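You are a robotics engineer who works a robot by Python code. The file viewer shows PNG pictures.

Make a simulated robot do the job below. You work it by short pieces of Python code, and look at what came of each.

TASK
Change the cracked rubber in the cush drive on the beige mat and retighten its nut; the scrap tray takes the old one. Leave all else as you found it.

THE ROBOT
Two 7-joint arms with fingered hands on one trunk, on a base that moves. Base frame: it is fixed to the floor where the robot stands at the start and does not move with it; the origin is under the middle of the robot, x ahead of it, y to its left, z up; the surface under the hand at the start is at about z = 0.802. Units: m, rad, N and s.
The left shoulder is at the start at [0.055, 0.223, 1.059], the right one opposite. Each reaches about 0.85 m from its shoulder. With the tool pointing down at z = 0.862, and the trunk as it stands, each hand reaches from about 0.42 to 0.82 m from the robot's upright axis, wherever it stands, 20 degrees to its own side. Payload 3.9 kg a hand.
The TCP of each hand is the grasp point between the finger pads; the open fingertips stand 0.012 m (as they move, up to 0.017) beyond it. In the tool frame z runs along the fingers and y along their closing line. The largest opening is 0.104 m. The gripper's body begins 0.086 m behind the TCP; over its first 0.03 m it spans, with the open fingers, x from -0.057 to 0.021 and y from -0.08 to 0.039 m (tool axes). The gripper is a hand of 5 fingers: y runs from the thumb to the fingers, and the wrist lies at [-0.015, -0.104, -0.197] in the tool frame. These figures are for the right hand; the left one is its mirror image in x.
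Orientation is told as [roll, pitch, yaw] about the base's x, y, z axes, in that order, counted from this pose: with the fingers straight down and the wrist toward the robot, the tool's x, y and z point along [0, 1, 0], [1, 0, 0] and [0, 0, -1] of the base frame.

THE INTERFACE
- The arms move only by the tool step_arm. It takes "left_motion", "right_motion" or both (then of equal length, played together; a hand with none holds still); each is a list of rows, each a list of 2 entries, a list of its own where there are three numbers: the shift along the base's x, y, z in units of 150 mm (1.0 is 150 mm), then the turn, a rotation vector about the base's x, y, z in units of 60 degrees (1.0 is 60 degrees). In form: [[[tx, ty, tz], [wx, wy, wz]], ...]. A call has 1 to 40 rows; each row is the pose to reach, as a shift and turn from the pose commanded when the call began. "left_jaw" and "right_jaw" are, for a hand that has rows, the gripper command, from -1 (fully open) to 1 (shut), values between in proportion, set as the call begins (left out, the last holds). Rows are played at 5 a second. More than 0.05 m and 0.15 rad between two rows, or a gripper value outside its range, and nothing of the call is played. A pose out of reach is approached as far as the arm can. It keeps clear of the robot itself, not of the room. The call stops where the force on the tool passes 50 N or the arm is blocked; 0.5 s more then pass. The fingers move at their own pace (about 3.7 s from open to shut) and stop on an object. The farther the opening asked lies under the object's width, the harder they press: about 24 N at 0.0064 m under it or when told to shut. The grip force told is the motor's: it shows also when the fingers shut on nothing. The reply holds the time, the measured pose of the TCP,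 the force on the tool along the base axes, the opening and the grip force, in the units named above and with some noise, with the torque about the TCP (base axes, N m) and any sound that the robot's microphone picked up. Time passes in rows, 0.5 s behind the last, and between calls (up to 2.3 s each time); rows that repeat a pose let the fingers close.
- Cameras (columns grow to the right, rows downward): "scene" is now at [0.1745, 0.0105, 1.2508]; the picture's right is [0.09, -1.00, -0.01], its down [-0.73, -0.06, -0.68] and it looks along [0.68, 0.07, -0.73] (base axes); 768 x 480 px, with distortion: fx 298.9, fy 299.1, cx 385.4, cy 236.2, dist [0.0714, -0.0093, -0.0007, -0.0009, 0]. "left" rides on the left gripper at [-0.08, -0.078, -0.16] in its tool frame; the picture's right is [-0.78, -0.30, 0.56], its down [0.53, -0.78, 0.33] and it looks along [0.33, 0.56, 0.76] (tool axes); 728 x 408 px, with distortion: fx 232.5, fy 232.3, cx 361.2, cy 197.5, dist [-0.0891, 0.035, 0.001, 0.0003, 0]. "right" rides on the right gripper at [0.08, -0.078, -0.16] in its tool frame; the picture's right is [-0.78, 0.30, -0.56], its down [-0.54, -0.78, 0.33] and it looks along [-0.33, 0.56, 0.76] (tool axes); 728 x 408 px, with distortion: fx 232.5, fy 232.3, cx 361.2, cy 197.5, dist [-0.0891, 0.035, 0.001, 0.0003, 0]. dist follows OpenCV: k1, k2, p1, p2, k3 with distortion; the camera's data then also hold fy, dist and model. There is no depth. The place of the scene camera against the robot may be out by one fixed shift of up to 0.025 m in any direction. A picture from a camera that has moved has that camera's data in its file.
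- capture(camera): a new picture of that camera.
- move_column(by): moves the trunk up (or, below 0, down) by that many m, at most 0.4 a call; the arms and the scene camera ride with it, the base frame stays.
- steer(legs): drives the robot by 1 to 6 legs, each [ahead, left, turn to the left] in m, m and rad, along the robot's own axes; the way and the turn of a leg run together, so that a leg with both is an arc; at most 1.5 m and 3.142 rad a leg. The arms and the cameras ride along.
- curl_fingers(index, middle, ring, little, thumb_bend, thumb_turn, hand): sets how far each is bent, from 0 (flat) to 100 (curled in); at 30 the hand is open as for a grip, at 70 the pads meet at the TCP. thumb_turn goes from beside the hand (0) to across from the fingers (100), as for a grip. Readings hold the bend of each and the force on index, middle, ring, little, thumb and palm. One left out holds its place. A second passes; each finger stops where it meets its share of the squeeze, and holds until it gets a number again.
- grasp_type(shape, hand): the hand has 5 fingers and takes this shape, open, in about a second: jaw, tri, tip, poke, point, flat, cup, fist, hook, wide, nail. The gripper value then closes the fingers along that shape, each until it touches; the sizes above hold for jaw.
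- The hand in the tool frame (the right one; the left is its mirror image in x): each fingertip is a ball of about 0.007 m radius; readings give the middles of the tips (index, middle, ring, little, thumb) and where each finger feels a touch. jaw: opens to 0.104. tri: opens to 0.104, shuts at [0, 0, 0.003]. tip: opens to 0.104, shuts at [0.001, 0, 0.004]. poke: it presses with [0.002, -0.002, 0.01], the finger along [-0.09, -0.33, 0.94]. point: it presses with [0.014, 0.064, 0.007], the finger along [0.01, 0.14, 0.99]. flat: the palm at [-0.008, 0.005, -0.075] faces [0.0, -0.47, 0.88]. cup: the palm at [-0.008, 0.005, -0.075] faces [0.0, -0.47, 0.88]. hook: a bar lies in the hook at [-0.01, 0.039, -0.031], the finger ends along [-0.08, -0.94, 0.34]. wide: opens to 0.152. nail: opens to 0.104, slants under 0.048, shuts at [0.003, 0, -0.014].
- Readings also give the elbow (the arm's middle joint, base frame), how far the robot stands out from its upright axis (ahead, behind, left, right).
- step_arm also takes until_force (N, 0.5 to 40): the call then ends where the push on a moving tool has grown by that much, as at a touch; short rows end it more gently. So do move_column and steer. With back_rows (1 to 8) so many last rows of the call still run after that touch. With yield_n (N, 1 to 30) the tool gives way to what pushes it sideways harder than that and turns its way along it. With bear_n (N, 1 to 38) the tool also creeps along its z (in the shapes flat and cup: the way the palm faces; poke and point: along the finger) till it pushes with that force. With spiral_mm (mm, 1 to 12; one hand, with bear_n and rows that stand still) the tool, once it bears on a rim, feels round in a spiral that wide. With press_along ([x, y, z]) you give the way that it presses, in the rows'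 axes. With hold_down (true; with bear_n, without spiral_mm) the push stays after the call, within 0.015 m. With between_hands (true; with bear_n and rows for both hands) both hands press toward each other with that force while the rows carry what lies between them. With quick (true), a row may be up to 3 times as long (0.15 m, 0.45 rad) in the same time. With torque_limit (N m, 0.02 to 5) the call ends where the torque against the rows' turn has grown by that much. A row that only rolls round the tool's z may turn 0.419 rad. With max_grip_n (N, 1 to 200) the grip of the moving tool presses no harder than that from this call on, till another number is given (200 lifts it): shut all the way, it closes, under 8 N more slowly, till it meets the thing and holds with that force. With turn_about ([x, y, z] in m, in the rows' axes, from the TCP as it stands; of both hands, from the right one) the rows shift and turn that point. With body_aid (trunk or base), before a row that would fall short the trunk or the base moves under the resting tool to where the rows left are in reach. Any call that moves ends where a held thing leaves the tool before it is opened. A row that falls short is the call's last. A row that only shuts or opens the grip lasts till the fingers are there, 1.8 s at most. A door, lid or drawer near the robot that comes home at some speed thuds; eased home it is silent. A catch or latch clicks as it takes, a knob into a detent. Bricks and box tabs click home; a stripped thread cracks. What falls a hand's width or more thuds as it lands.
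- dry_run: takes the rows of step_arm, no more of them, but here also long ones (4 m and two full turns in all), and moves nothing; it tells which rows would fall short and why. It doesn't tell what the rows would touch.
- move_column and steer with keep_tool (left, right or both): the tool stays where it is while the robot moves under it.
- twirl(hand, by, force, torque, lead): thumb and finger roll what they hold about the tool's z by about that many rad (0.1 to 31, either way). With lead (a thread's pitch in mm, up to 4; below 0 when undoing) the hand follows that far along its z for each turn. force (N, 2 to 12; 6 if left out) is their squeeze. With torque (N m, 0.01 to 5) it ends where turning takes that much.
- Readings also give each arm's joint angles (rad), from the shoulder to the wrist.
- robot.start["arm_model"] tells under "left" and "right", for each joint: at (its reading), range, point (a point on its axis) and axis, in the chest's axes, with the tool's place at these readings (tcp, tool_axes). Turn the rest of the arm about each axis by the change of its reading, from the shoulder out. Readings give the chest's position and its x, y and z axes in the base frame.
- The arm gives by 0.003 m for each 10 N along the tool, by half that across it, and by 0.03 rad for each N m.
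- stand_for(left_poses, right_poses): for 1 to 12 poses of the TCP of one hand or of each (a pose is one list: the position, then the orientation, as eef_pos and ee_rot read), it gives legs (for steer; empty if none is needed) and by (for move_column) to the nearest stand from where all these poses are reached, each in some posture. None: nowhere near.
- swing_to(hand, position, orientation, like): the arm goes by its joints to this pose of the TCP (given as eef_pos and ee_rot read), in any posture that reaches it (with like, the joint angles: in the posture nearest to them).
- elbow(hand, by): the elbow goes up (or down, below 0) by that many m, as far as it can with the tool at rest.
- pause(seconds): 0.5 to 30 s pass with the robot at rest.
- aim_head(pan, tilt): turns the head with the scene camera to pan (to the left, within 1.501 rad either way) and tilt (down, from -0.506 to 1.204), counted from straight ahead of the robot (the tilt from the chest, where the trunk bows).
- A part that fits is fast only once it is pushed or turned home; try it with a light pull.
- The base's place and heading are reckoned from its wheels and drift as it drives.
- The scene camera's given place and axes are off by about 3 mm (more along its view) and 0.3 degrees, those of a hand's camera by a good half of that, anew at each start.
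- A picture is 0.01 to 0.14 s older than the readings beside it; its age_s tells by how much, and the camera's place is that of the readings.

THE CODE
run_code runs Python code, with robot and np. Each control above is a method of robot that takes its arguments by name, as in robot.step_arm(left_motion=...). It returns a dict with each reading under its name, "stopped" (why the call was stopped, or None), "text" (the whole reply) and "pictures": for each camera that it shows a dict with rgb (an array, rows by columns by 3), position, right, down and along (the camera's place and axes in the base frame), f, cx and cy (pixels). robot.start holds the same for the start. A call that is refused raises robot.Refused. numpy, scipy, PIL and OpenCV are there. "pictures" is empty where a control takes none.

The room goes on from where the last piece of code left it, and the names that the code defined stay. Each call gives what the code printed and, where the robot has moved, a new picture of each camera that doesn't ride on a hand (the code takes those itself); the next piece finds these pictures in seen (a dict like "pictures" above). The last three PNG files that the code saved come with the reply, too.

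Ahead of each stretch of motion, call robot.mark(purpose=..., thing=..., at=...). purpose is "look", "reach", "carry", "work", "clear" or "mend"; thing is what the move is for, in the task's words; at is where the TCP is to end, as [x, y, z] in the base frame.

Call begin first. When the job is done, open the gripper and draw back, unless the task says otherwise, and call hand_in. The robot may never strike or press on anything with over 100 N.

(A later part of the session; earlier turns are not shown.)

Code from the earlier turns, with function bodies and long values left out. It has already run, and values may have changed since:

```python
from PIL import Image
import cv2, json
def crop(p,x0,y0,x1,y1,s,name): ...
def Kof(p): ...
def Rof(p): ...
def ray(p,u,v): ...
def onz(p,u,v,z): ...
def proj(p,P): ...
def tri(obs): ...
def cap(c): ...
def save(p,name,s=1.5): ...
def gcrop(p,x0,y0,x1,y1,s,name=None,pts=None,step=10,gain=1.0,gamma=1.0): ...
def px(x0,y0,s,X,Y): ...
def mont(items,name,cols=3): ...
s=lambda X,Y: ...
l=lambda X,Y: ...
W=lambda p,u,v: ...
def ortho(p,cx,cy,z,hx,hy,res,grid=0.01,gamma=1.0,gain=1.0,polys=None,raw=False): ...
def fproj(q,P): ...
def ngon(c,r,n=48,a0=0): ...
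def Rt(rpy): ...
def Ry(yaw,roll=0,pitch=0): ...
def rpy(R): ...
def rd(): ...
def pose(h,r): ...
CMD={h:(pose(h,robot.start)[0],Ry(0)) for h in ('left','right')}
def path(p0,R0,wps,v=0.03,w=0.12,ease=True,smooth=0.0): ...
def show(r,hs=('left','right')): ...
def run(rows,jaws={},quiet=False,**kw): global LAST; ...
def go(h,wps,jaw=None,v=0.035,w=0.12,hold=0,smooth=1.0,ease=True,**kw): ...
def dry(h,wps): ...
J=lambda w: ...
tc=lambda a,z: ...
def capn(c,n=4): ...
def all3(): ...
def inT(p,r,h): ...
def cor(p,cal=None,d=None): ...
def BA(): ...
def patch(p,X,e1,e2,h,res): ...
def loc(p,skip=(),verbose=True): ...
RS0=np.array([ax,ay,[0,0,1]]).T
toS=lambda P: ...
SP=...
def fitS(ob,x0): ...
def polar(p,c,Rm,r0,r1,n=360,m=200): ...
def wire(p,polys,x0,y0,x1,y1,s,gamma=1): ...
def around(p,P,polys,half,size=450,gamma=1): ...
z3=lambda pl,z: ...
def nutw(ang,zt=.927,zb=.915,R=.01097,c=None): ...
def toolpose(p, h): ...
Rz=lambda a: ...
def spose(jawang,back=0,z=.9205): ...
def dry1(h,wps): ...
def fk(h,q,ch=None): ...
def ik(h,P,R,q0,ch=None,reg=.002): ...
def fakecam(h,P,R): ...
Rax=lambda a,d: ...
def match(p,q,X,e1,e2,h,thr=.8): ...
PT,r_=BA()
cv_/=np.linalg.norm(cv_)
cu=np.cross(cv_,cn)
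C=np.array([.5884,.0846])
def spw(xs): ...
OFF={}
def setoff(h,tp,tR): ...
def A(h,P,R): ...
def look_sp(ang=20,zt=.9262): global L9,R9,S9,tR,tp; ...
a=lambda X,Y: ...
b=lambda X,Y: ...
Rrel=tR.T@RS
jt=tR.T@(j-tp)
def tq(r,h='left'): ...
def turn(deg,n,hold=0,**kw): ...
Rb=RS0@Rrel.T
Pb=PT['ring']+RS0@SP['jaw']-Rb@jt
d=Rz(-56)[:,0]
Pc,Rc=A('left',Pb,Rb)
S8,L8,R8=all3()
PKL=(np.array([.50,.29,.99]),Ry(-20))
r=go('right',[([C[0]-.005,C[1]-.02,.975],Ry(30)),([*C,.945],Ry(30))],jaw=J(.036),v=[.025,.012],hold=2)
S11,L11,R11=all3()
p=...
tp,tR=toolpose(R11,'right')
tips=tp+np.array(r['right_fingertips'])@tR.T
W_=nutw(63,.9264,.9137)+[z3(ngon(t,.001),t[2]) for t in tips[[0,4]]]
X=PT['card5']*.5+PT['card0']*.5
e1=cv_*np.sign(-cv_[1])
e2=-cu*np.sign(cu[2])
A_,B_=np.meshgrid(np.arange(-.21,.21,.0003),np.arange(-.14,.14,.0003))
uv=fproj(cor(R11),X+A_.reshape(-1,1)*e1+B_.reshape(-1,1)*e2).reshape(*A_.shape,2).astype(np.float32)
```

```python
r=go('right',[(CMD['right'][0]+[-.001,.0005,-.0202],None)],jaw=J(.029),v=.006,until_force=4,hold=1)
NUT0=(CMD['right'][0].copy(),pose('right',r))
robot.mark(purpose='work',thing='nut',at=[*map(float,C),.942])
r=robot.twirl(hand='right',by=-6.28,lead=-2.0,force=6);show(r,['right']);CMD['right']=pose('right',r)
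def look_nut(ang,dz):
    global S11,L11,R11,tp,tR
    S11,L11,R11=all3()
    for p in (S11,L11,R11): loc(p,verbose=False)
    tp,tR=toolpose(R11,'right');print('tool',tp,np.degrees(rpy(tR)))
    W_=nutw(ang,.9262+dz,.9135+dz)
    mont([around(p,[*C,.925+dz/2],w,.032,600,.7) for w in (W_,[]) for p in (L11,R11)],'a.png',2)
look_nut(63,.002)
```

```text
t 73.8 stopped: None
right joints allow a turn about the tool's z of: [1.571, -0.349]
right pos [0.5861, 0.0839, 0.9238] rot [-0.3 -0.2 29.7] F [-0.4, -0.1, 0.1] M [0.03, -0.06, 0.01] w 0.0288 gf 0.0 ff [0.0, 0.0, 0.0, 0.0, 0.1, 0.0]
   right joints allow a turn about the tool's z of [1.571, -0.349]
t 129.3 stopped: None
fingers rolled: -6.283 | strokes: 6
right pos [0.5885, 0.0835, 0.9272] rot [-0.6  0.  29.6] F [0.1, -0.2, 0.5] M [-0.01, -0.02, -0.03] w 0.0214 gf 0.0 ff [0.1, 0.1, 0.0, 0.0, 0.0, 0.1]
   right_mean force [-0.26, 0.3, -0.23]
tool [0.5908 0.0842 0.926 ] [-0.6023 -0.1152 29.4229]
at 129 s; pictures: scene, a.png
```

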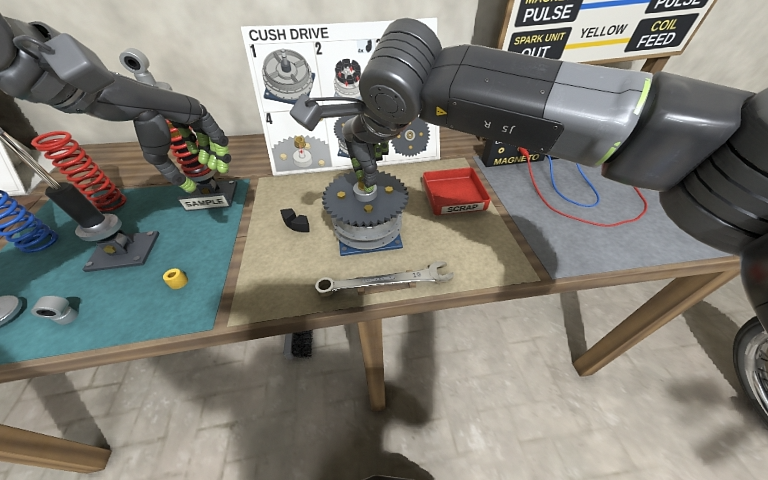

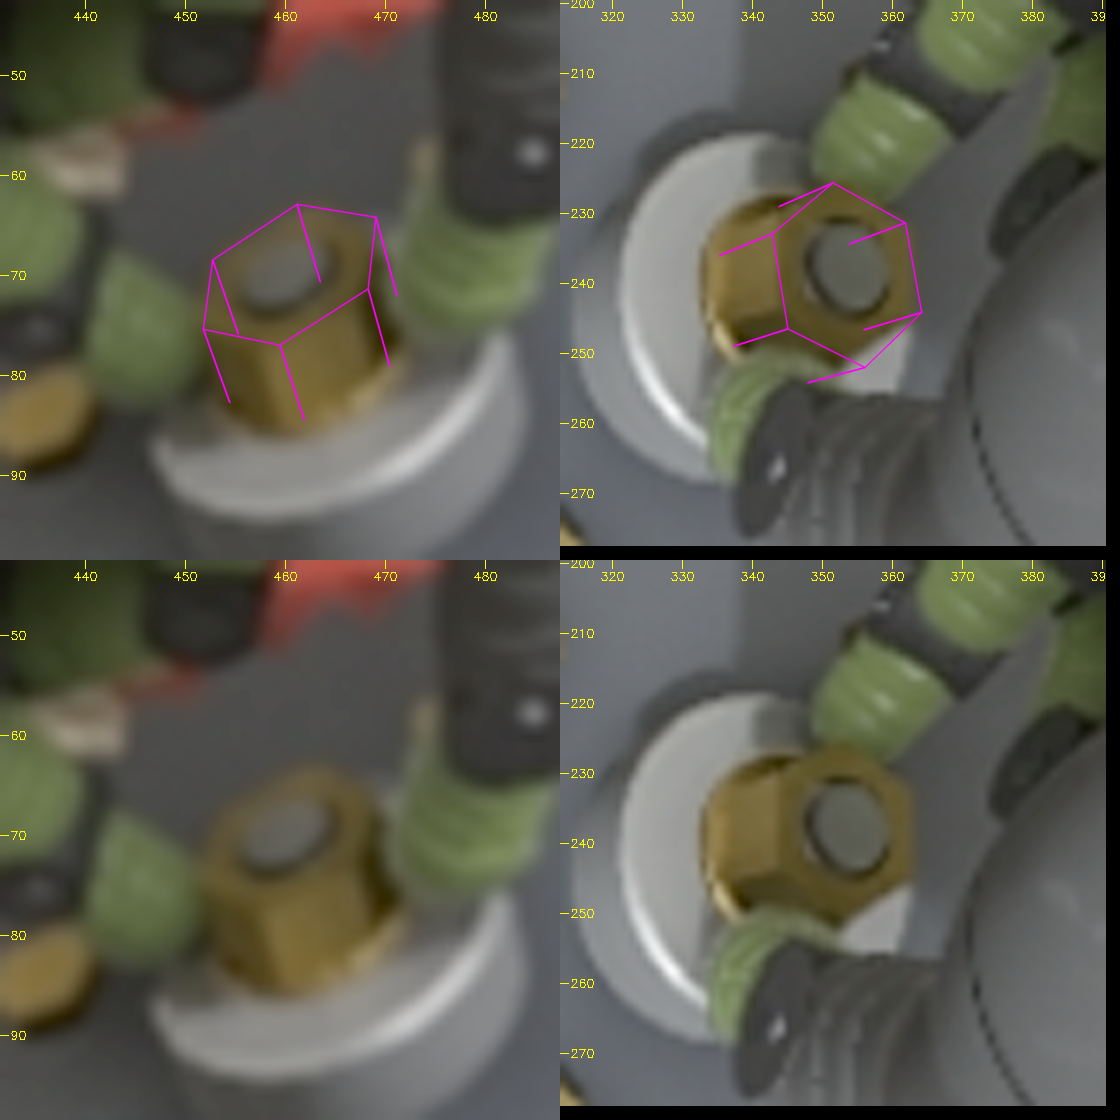

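```python
import time; t0=time.time()
r=robot.twirl(hand='right',by=-18.85,lead=-2.0,force=6);show(r,['right']);CMD['right']=pose('right',r);print(time.time()-t0)
look_nut(60,r['right_eef_pos'][2]-.9245)
```

```text
t 195.5 stopped: None
fingers rolled: -7.33 | strokes: 7
right pos [0.5882, 0.0843, 0.9302] rot [-0.6  0.1 30. ] F [-0.6, 0.2, -0.7] M [-0.01, 0.0, -0.03] w 0.0251 gf 0.2 ff [0.0, 0.0, 0.0, 0.1, 0.0, 0.0]
   right_mean force [-0.02, 0.42, -0.23]
98.10496258735657
tool [0.59   0.0849 0.9301] [-0.5937 -0.0615 29.7982]
at 196 s; pictures: scene, a.png
```

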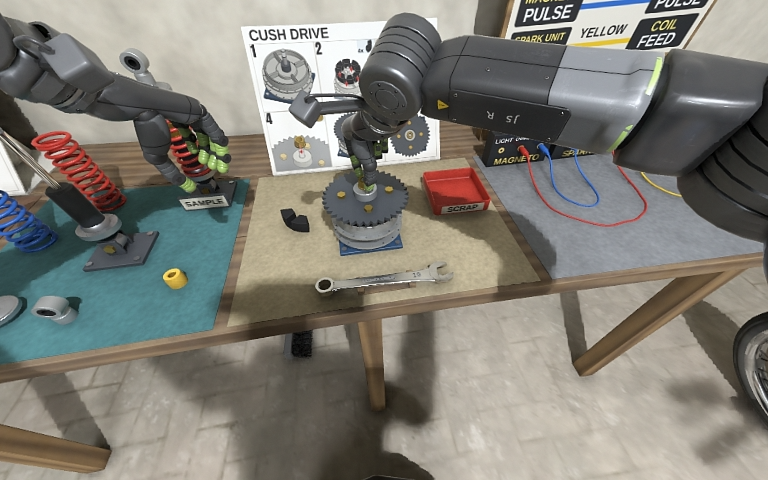

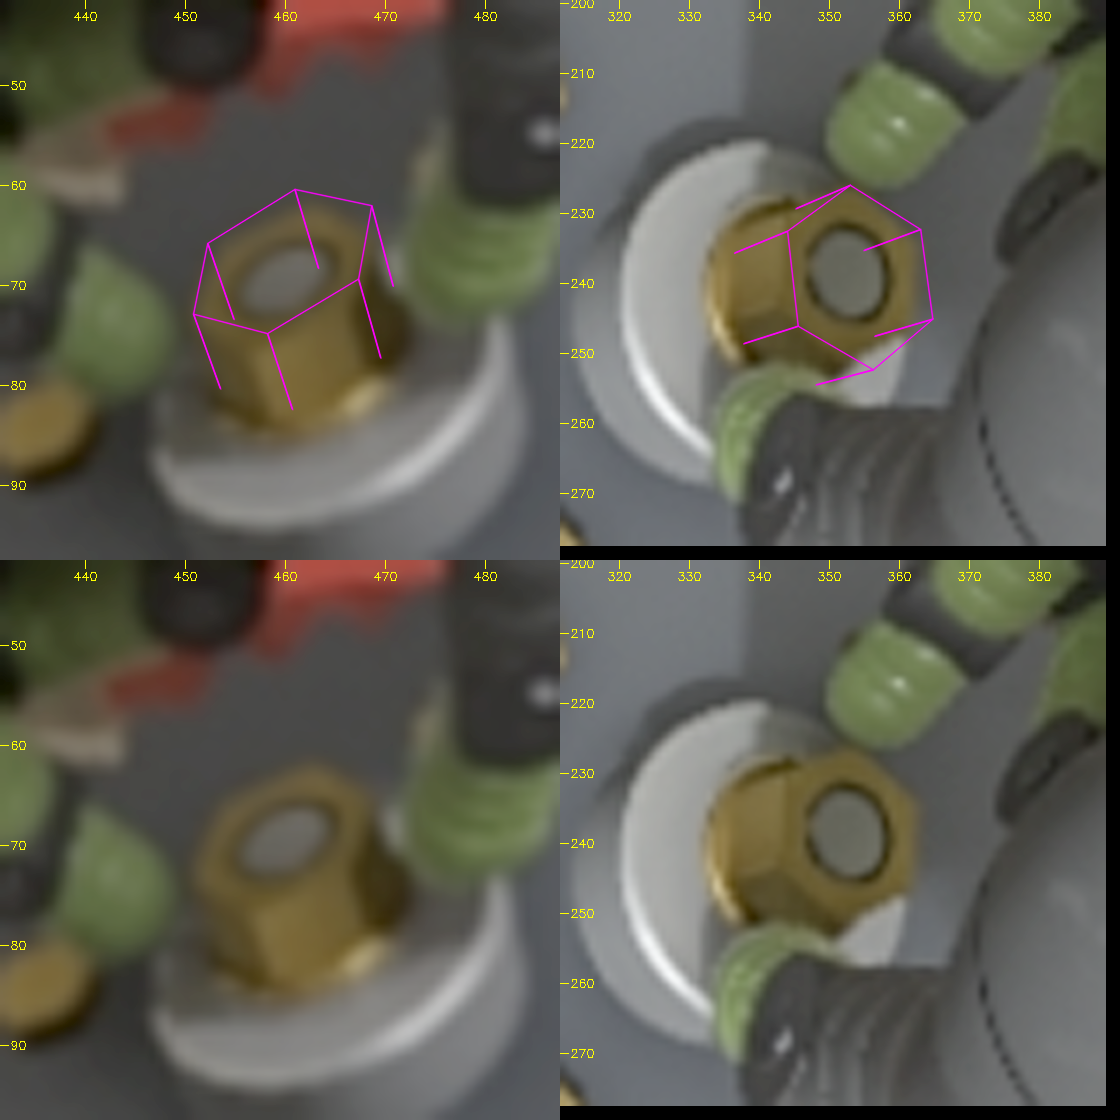

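```python
r=go('right',[(CMD['right'][0]+[-.0005,0,-.0027],None)],v=.004,quiet=True)
r=robot.twirl(hand='right',by=-18.85,lead=-1.25,force=6);show(r,['right']);CMD['right']=pose('right',r)
look_nut(60,.0043)
```

```text
t 262.6 stopped: None
fingers rolled: -7.33 | strokes: 7
right pos [0.5885, 0.0849, 0.9277] rot [-1.   0.  29.5] F [-0.3, 0.6, -0.1] M [-0.03, 0.0, -0.02] w 0.0233 gf 0.0 ff [0.1, 0.0, 0.1, 0.0, 0.0, 0.0]
   right_mean force [-0.14, 0.01, 0.0]
tool [0.5904 0.0848 0.9286] [-0.939  -0.0494 29.4021]
at 263 s; pictures: scene, a.png
```

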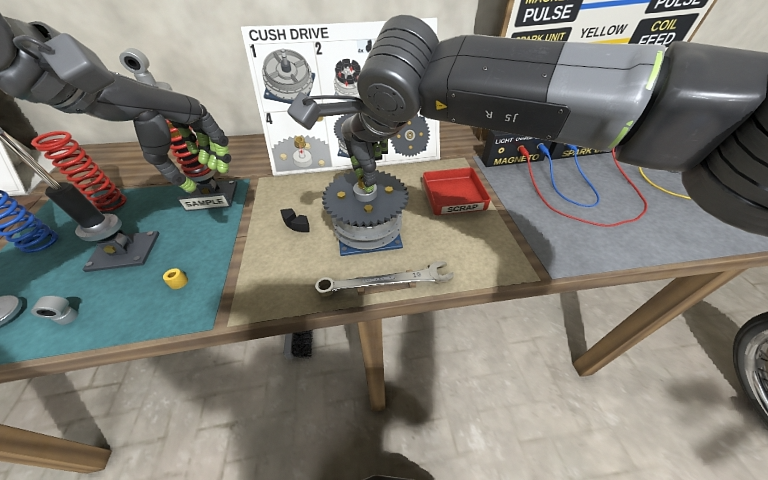

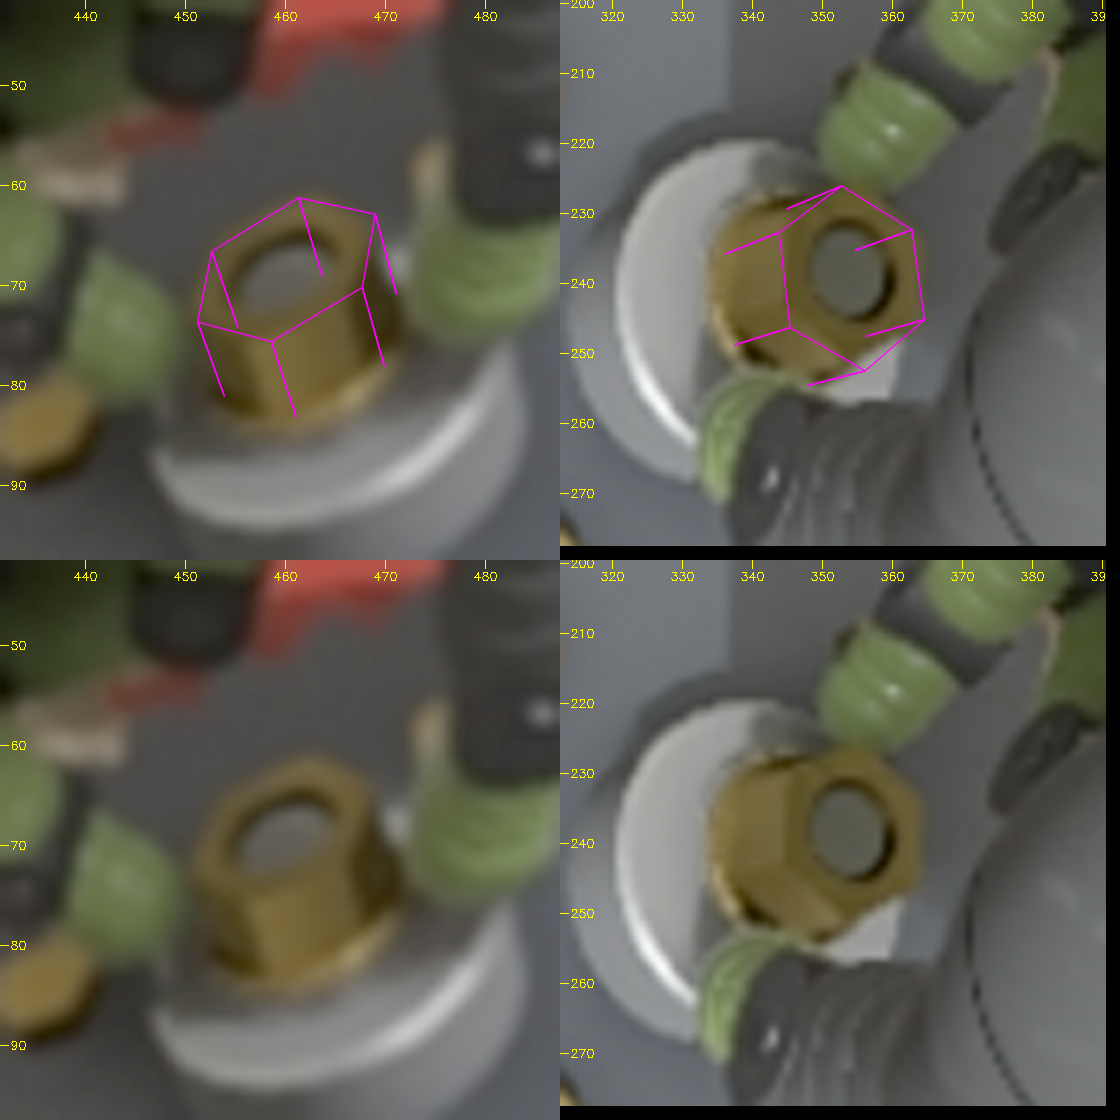

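```python
rolled=0.77+6.28+7.33*2
for i in range(2):
    r=robot.twirl(hand='right',by=-18.85,lead=-1.25,force=6);show(r,['right']);CMD['right']=pose('right',r);rolled+=-r['fingers rolled']
    if r['stopped'] or r['right_gripper_force']>1: break
print(rolled/2/np.pi)
look_nut(60,rolled/2/np.pi*.00125)
```

```text
t 296.7 stopped: it has come off its thread and is still held
fingers rolled: -4.189 | strokes: 4 | stopped: it has come off its thread and is still held
right pos [0.5891, 0.0838, 0.9341] rot [-1.5 -0.3 29.8] F [0.9, -0.8, -0.4] M [-0.02, 0.0, 0.03] w 0.0148 gf 5.9 ff [5.7, 0.0, 0.0, 0.1, 5.7, 0.1]
   right_touch [[0.001, 0.0092, 0.0037], None, None, None, [-0.0008, -0.0105, 0.0027]]
4.121953871136998
tool [0.5908 0.0849 0.9337] [-1.4716 -0.3431 29.5863]
at 297 s; pictures: scene, a.png
```

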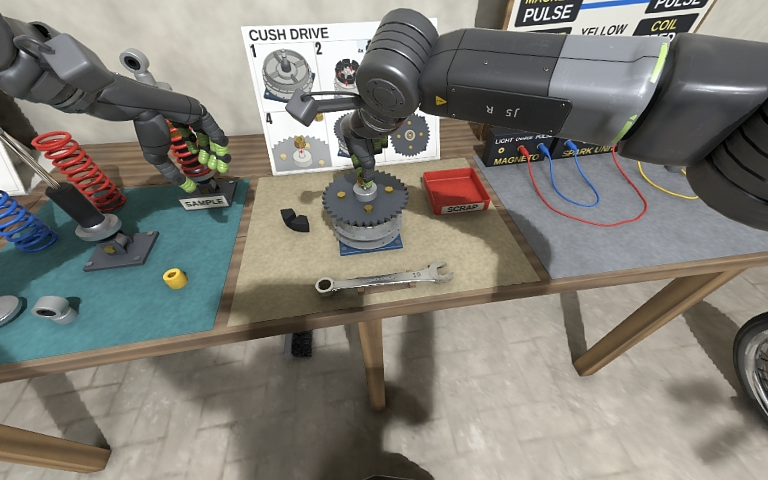

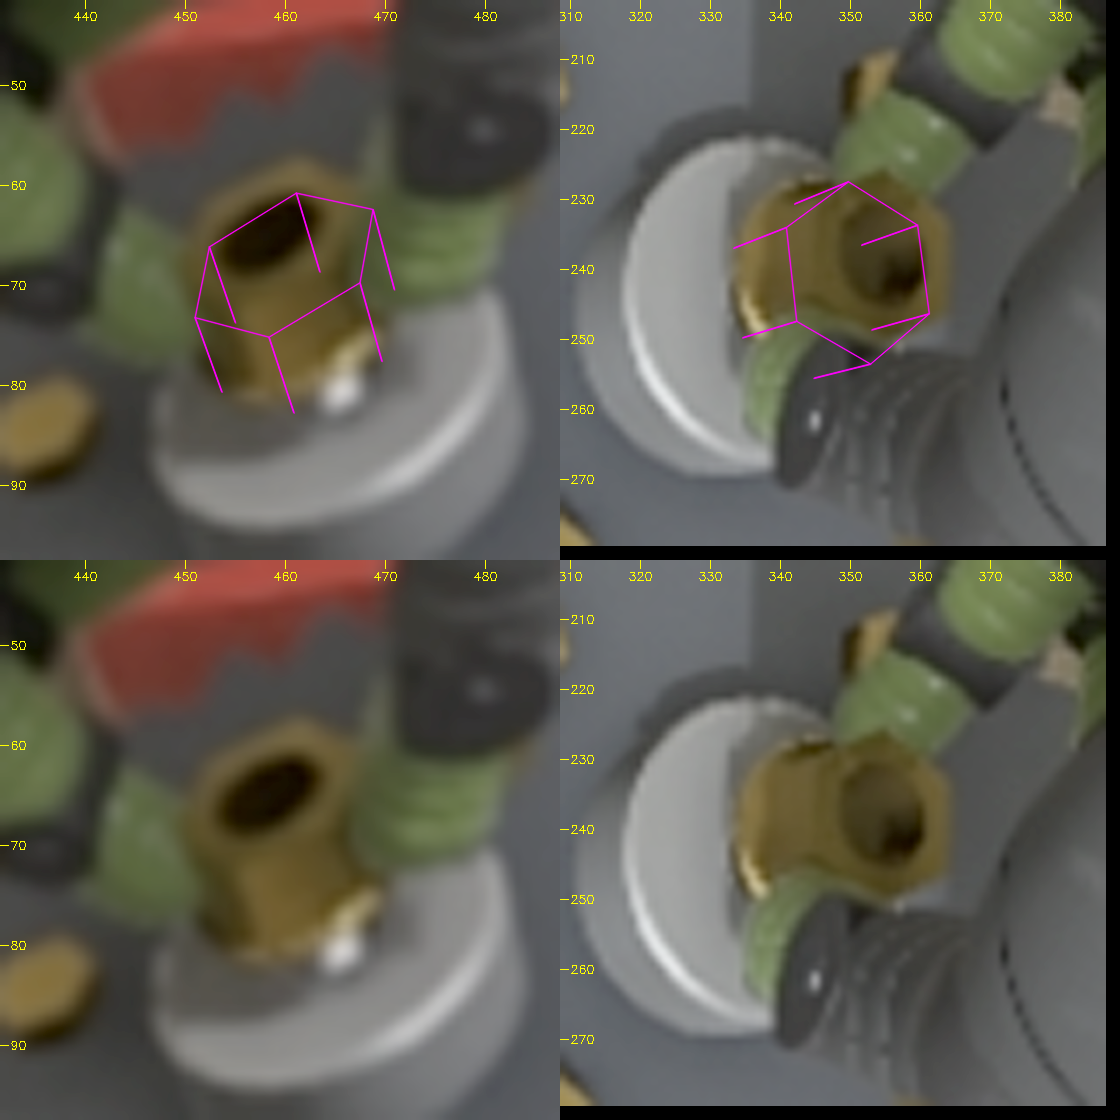

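```python
NUT1=(tp.copy(),tR.copy(),r,R11,L11)
NP=np.array([.565,-.06,.8137])
robot.mark(purpose='carry',thing='nut',at=list(map(float,NP)))
p=CMD['right'][0]
r=go('right',[(p+[0,0,.018],None),(p+[-.003,-.02,.03],Ry(28)),(NP+[0,.01,.125],Ry(20)),(NP+[0,0,.03],None),(NP+[0,0,.008],None)],v=[.005,.015,.028,.025,.01],smooth=.8)
r=go('right',[(NP+[0,0,-.004],None)],v=.002,until_force=2.5,ease=False)
S12,L12,R12=all3();gcrop(R12,280,170,420,300,6,'a.png',gamma=.7)
```

```text
t 301.1 stopped: None
right joints allow a turn about the tool's z of: [2.793, -0.524]
right pos [0.5634, -0.0613, 0.8218] rot [ 0.1 -0.1 20.2] F [-1.2, -0.2, -0.2] M [0.0, 0.0, -0.02] w 0.0118 gf 23.7 ff [22.6, 0.0, 0.1, 0.1, 22.6, 0.0]
   right_touch [[0.0007, 0.0088, 0.0041], None, None, None, [0.0004, -0.0096, 0.0031]]
   right joints allow a turn about the tool's z of [2.793, -0.524]
t 303.1 stopped: stopped in row 6 (right hand): the force on the tool changed by as much as was asked; the commanded pose now lies on the row's line, as far along as the tool got
right joints allow a turn about the tool's z of: [2.793, -0.524] | stopped in row 6 (right hand): the force on the tool changed by as much as was asked; the commanded pose now lies on the row's line, as far along as the tool got
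right pos [0.564, -0.0591, 0.8142] rot [ 0.1 -0.2 20.2] F [-0.4, -0.4, 0.5] M [-0.01, 0.0, 0.0] w 0.0119 gf 24.5 ff [24.0, 0.0, 0.0, 0.0, 23.1, 0.1]
   right_touch [[0.0007, 0.0108, 0.0043], None, None, None, [-0.0003, -0.0098, 0.004]]
   right joints allow a turn about the tool's z of [2.793, -0.524]
at 303 s; pictures: scene, a.png
```

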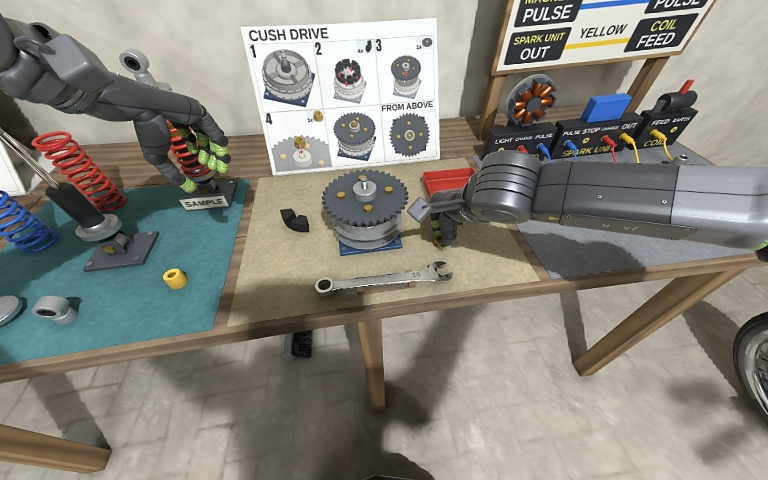

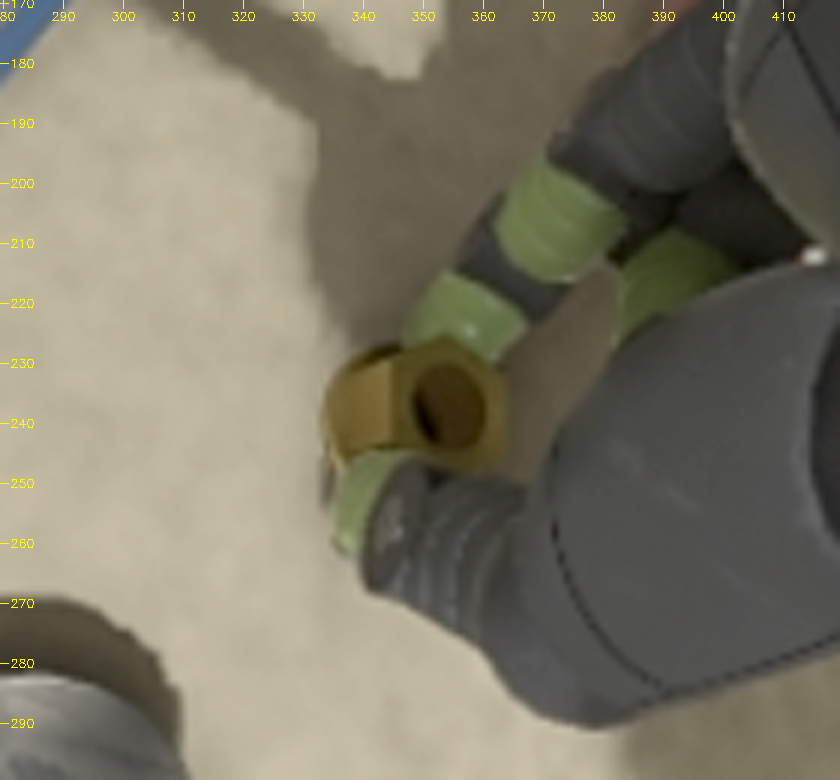

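```python
NUTG=(pose('right',r),r)
robot.mark(purpose='clear',thing='nut',at=[.565,-.06,.86])
r=go('right',[(CMD['right'][0],None)],jaw=J(.036),hold=1,quiet=True)
RN=capn('right')
p=CMD['right'][0]
dry('right',[(p+[0,0,.13],Ry(20)),([*C,.96],Ry(-30)),([*C,.91],Ry(-30)),([*C,.99],Ry(-30)),([.565,-.155,.99],Ry(-30)),([.565,-.155,.84],Ry(-30))])
robot.mark(purpose='reach',thing='sprocket carrier',at=[*map(float,C),.91])
r=go('right',[(p+[0,0,.03],None),(p+[0,.005,.13],Ry(10)),([C[0],C[1]-.02,.965],Ry(-30))],v=[.015,.03,.03],w=.12)
r=robot.grasp_type(shape='tri',hand='right')
r=go('right',[([*C,.955],None),([*C,.93],None)],jaw=J(.058),v=.008,hold=2)
print(r['right_fingertips'])
S12,L12,R12=all3()
for p in (S12,L12,R12): loc(p)
tp,tR=toolpose(R12,'right');tips=tp+np.array(r['right_fingertips'])@tR.T;print(tp,np.degrees(rpy(tR)),tips)
W_=[z3(ngon(C,.021),.9115),z3(ngon(C,.021),.897)]+[z3(ngon(t,.001),t[2]) for t in tips]
mont([around(p,[*C,.915],W_,.06,700,.7) for p in (L12,R12)],'a.png',2)
```

```text
every row is in reach
right fingertips at the last pose, as now bent (base frame): [[0.587, -0.168, 0.834], [0.558, -0.162, 0.885], [0.547, -0.174, 0.894], [0.541, -0.183, 0.9], [0.543, -0.143, 0.835]]
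t 308.7 stopped: None
right joints allow a turn about the tool's z of: [0.524, -1.396]
right pos [0.5894, 0.063, 0.9633] rot [  0.    0.3 -30. ] F [-0.3, 0.7, -0.1] M [0.01, -0.02, -0.01] w 0.038 gf 0.0 ff [0.1, 0.0, 0.1, 0.1, 0.0, 0.0]
   right joints allow a turn about the tool's z of [0.524, -1.396]
t 311.9 stopped: None
right joints allow a turn about the tool's z of: [0.524, -1.396]
right pos [0.5891, 0.0846, 0.9292] rot [  0.1   0.3 -29.9] F [-0.1, 0.6, 0.1] M [-0.03, 0.05, 0.02] w 0.0579 gf 0.0 ff [0.1, 0.1, 0.0, 0.0, 0.0, 0.1]
   right_mean force [0.0, 0.5, -0.23]
   right joints allow a turn about the tool's z of [0.524, -1.396]
[[0.0086, 0.0359, 0.0041], [-0.0091, 0.0349, 0.004], [-0.0251, -0.0067, -0.0553], [-0.0364, -0.008, -0.0616], [-0.0002, -0.0364, 0.0031]]
scene [-0.0002  0.     -0.0001  0.0002  0.     -0.0001] {'br': 0.2, 'bn': 0.2, 'basebolt_l': 0.1, 'basebolt_r': 0.1, 'mat_nl': 0.2, 'mat_nr': 0.2}
left [-0.0001 -0.0002 -0.0004 -0.      0.001  -0.0003] {'bl': 0.4, 'br': 0.5, 'bn': 0.3, 'bf': 0.2, 'basebolt_l': 0.5, 'mat_nl': 0.3, 'card0': 0.3, 'card1': 0.2, 'card2': 0.2, 'card5': 0.2}
right [-0.0002  0.0003 -0.0003 -0.0006  0.0005  0.0009] {'br': 0.1, 'bf': 0.3, 'card0': 0.2}
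[0.589  0.0836 0.9282] [  0.093    0.2016 -30.089 ] [[0.6244 0.073  0.924 ]
 [0.6147 0.0582 0.9241]
 [0.5708 0.065  0.9835]
 [0.564  0.0559 0.9898]
 [0.5574 0.1016 0.9253]]
at 312 s; pictures: scene, a.png
```

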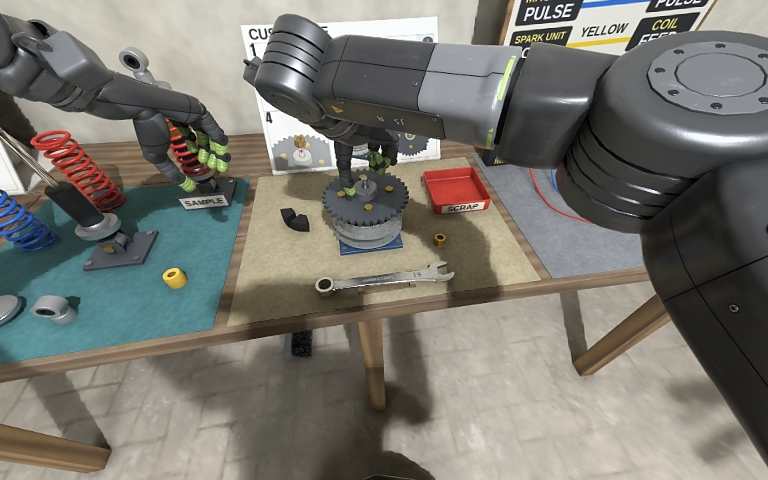

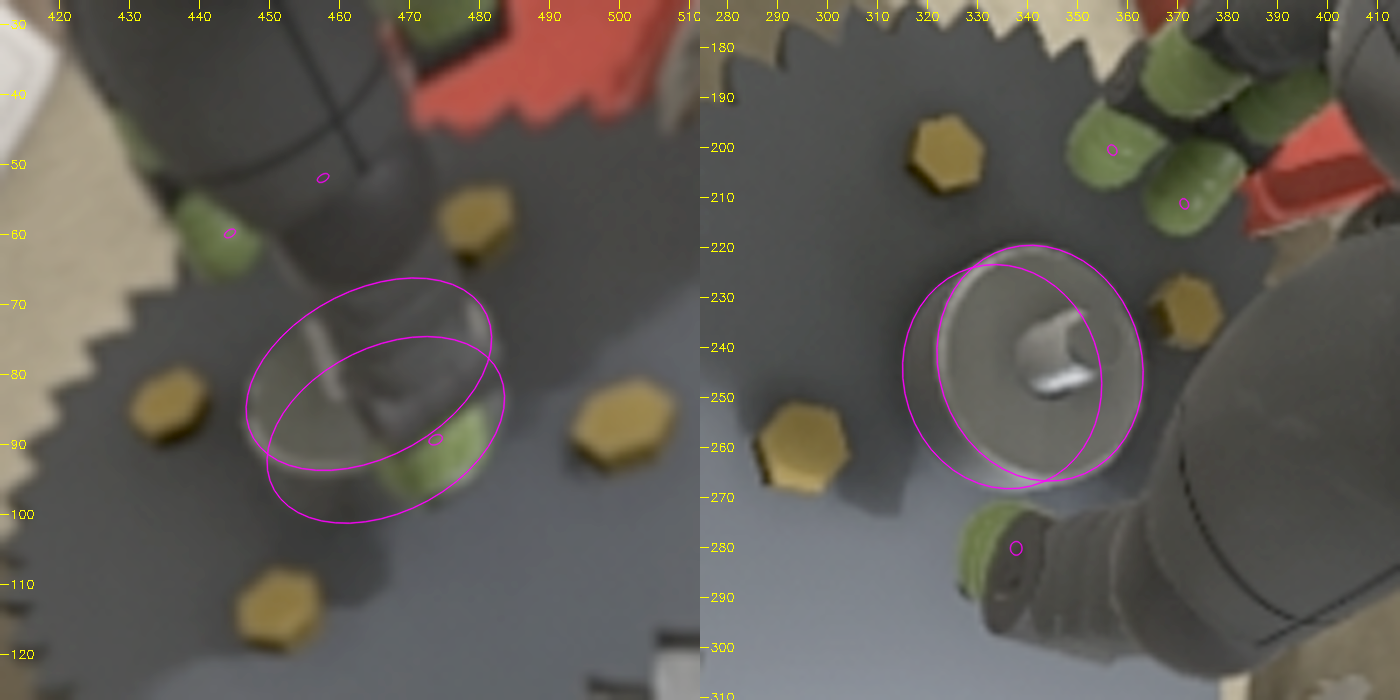

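```python
r=go('right',[(CMD['right'][0]+[-.0005,.0007,-.0192],None)],v=.006,until_force=3,hold=1)
r=go('right',[(CMD['right'][0],None)],jaw=1,hold=2)
S13,L13,R13=all3();loc(R13);CAR0=(toolpose(R13,'right'),(CMD['right'][0].copy(),CMD['right'][1].copy()),r,R13);print(CAR0[0][0],r['right_fingertips'])
CP=np.array([.565,-.158,.84])
robot.mark(purpose='carry',thing='sprocket carrier',at=list(map(float,CP)))
r=go('right',[(CMD['right'][0]+[0,0,.03],None)],v=.004,until_force=22,hold=2,ease=False)
S13,L13,R13=all3()
mont([around(p,[*C,.91],[],.1,700,.7) for p in (L13,R13,S13)],'a.png',2)
```

```text
t 313.5 stopped: None
right joints allow a turn about the tool's z of: [0.524, -1.396]
right pos [0.5888, 0.0847, 0.9083] rot [  0.1   0.3 -29.9] F [0.2, -0.6, -0.4] M [0.0, -0.01, 0.01] w 0.0579 gf 0.1 ff [0.0, 0.0, 0.1, 0.1, 0.0, 0.0]
   right joints allow a turn about the tool's z of [0.524, -1.396]
t 315.7 stopped: None
right joints allow a turn about the tool's z of: [0.524, -1.396]
right pos [0.5889, 0.0846, 0.908] rot [  0.1   0.1 -30. ] F [-0.8, -0.8, -0.3] M [-0.02, -0.02, 0.01] w 0.0293 gf 24.5 ff [10.9, 11.6, 0.0, 0.1, 23.2, 0.1]
   right_mean force [-0.15, -0.26, 0.05]
   right_touch [[0.0066, 0.0174, 0.0039], [-0.0071, 0.0204, 0.004], None, None, [0.001, -0.0211, 0.0023]]
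   right joints allow a turn about the tool's z of [0.524, -1.396]
right [ 0.0011 -0.      0.0004 -0.0014  0.0018  0.0004] {'bf': 0.1, 'card0': 0.2}
[0.5888 0.0838 0.9096] [[0.0092, 0.0217, 0.0037], [-0.009, 0.0235, 0.0038], [-0.0251, -0.007, -0.0638], [-0.0355, -0.0072, -0.069], [-0.0003, -0.025, 0.0029]]
t 317.9 stopped: None
right joints allow a turn about the tool's z of: [0.524, -1.396]
right pos [0.5901, 0.0846, 0.9398] rot [  0.1   0.2 -29.9] F [0.5, 0.8, -9.2] M [0.04, -0.03, -0.02] w 0.028 gf 23.9 ff [10.6, 10.9, 0.0, 0.0, 22.0, 0.0]
   right_mean force [0.13, 0.19, -9.98]
   right_touch [[0.0069, 0.0182, 0.0041], [-0.0068, 0.0194, 0.0042], None, None, [0.0002, -0.0207, 0.0034]]
   right joints allow a turn about the tool's z of [0.524, -1.396]
at 318 s; pictures: scene, a.png
```

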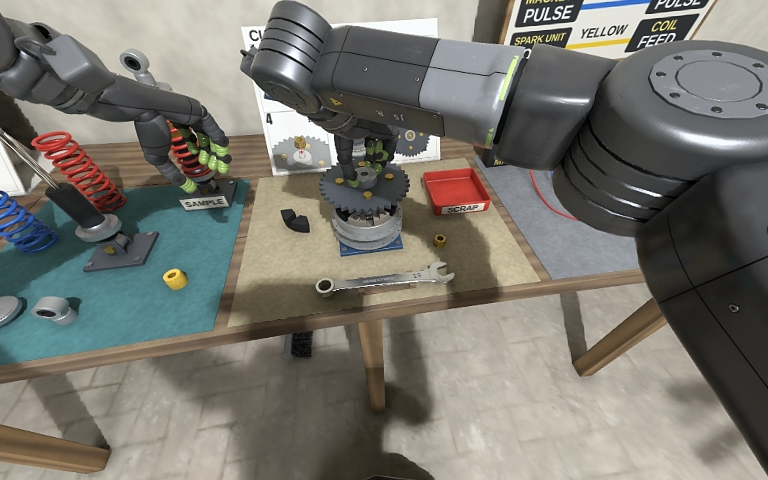

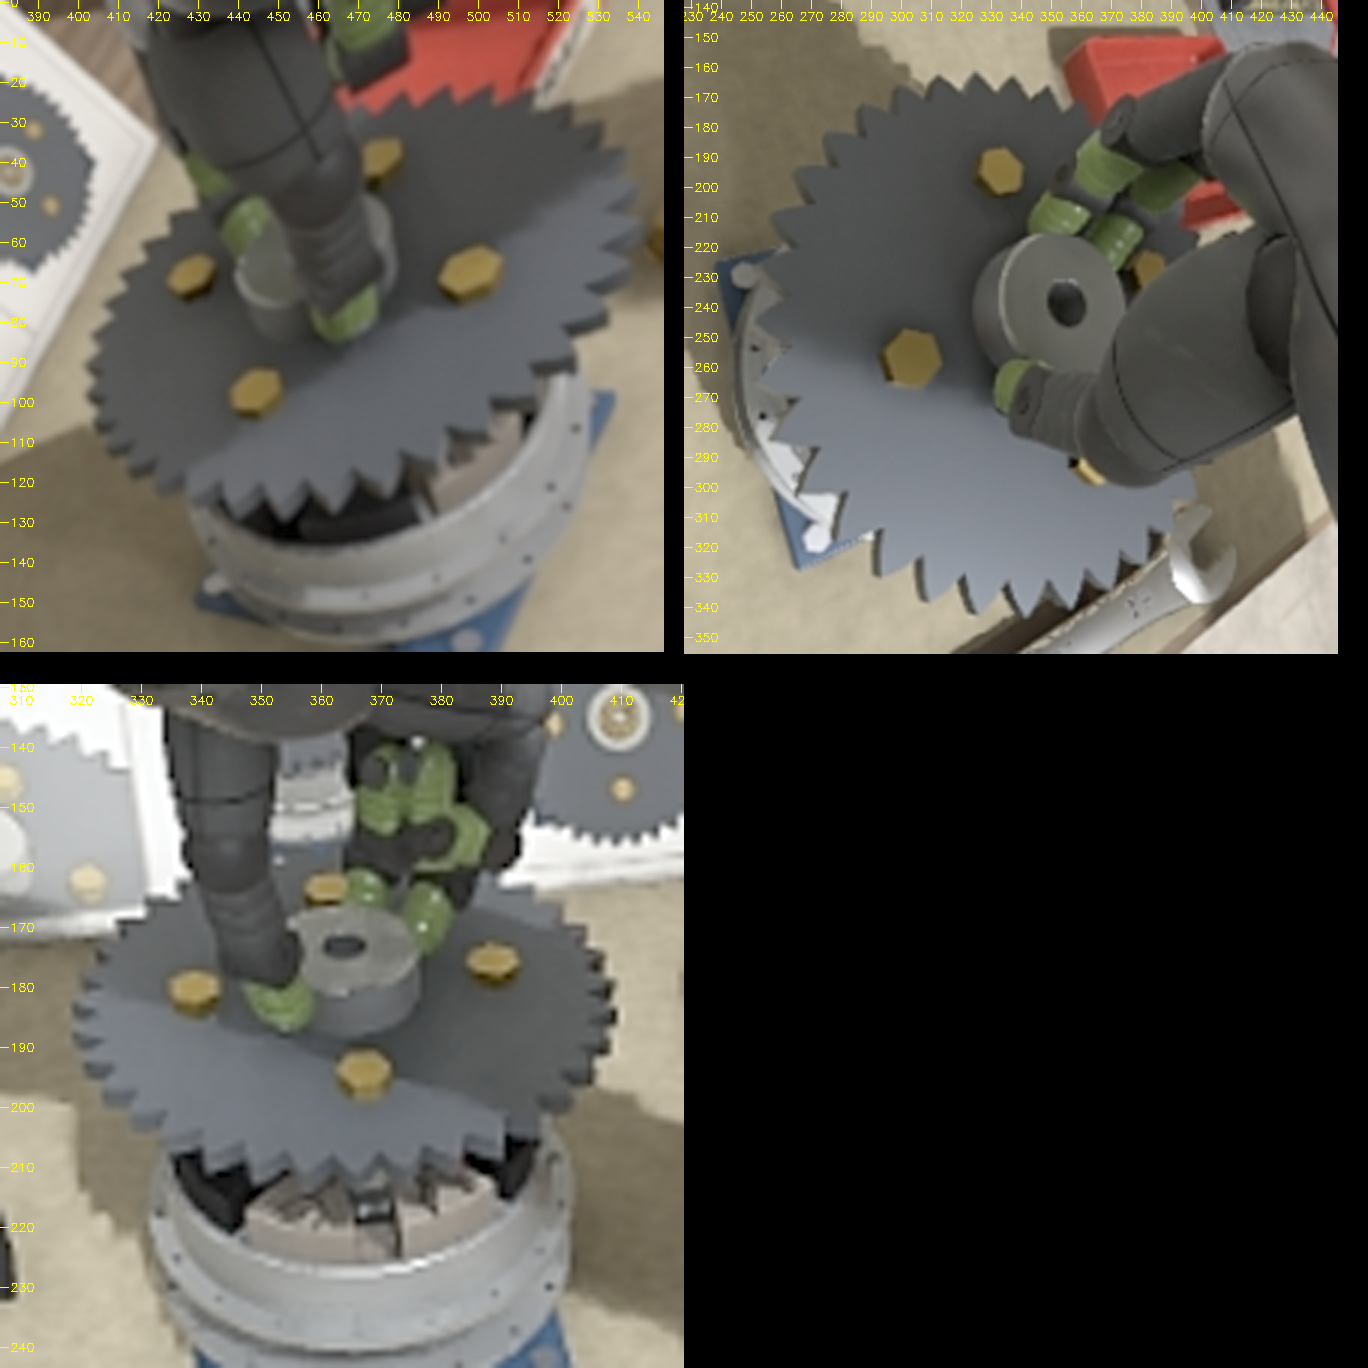

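```python
p=CMD['right'][0];R13b=R13
r=go('right',[([p[0],p[1],.992],None),([p[0]-.002,p[1]-.02,1.004],None),([CP[0],CP[1]+.05,1.0],None),([CP[0],CP[1],.95],None),([CP[0],CP[1],.885],None)],v=[.009,.013,.02,.018,.014],smooth=1.0,hold=1)
S13,L13,R13=all3()
gcrop(S13,310,150,560,290,5,'a.png');gcrop(R13,200,100,480,380,4,'b.png',gamma=.7);gcrop(L13,400,0,640,180,5,'c.png',gamma=.7)
```

```text
t 324.5 stopped: None
right joints allow a turn about the tool's z of: [4.887, -1.222]
right pos [0.5645, -0.1596, 0.8831] rot [  0.1   0.2 -29.9] F [-0.6, -0.5, -9.6] M [-0.01, 0.0, -0.02] w 0.0274 gf 23.8 ff [11.1, 12.0, 0.1, 0.0, 22.8, 0.0]
   right_touch [[0.0069, 0.0182, 0.0042], [-0.0071, 0.0192, 0.0045], None, None, [-0.0003, -0.0209, 0.0029]]
   right joints allow a turn about the tool's z of [4.887, -1.222]
at 324 s; pictures: scene, a.png, b.png, c.png
```

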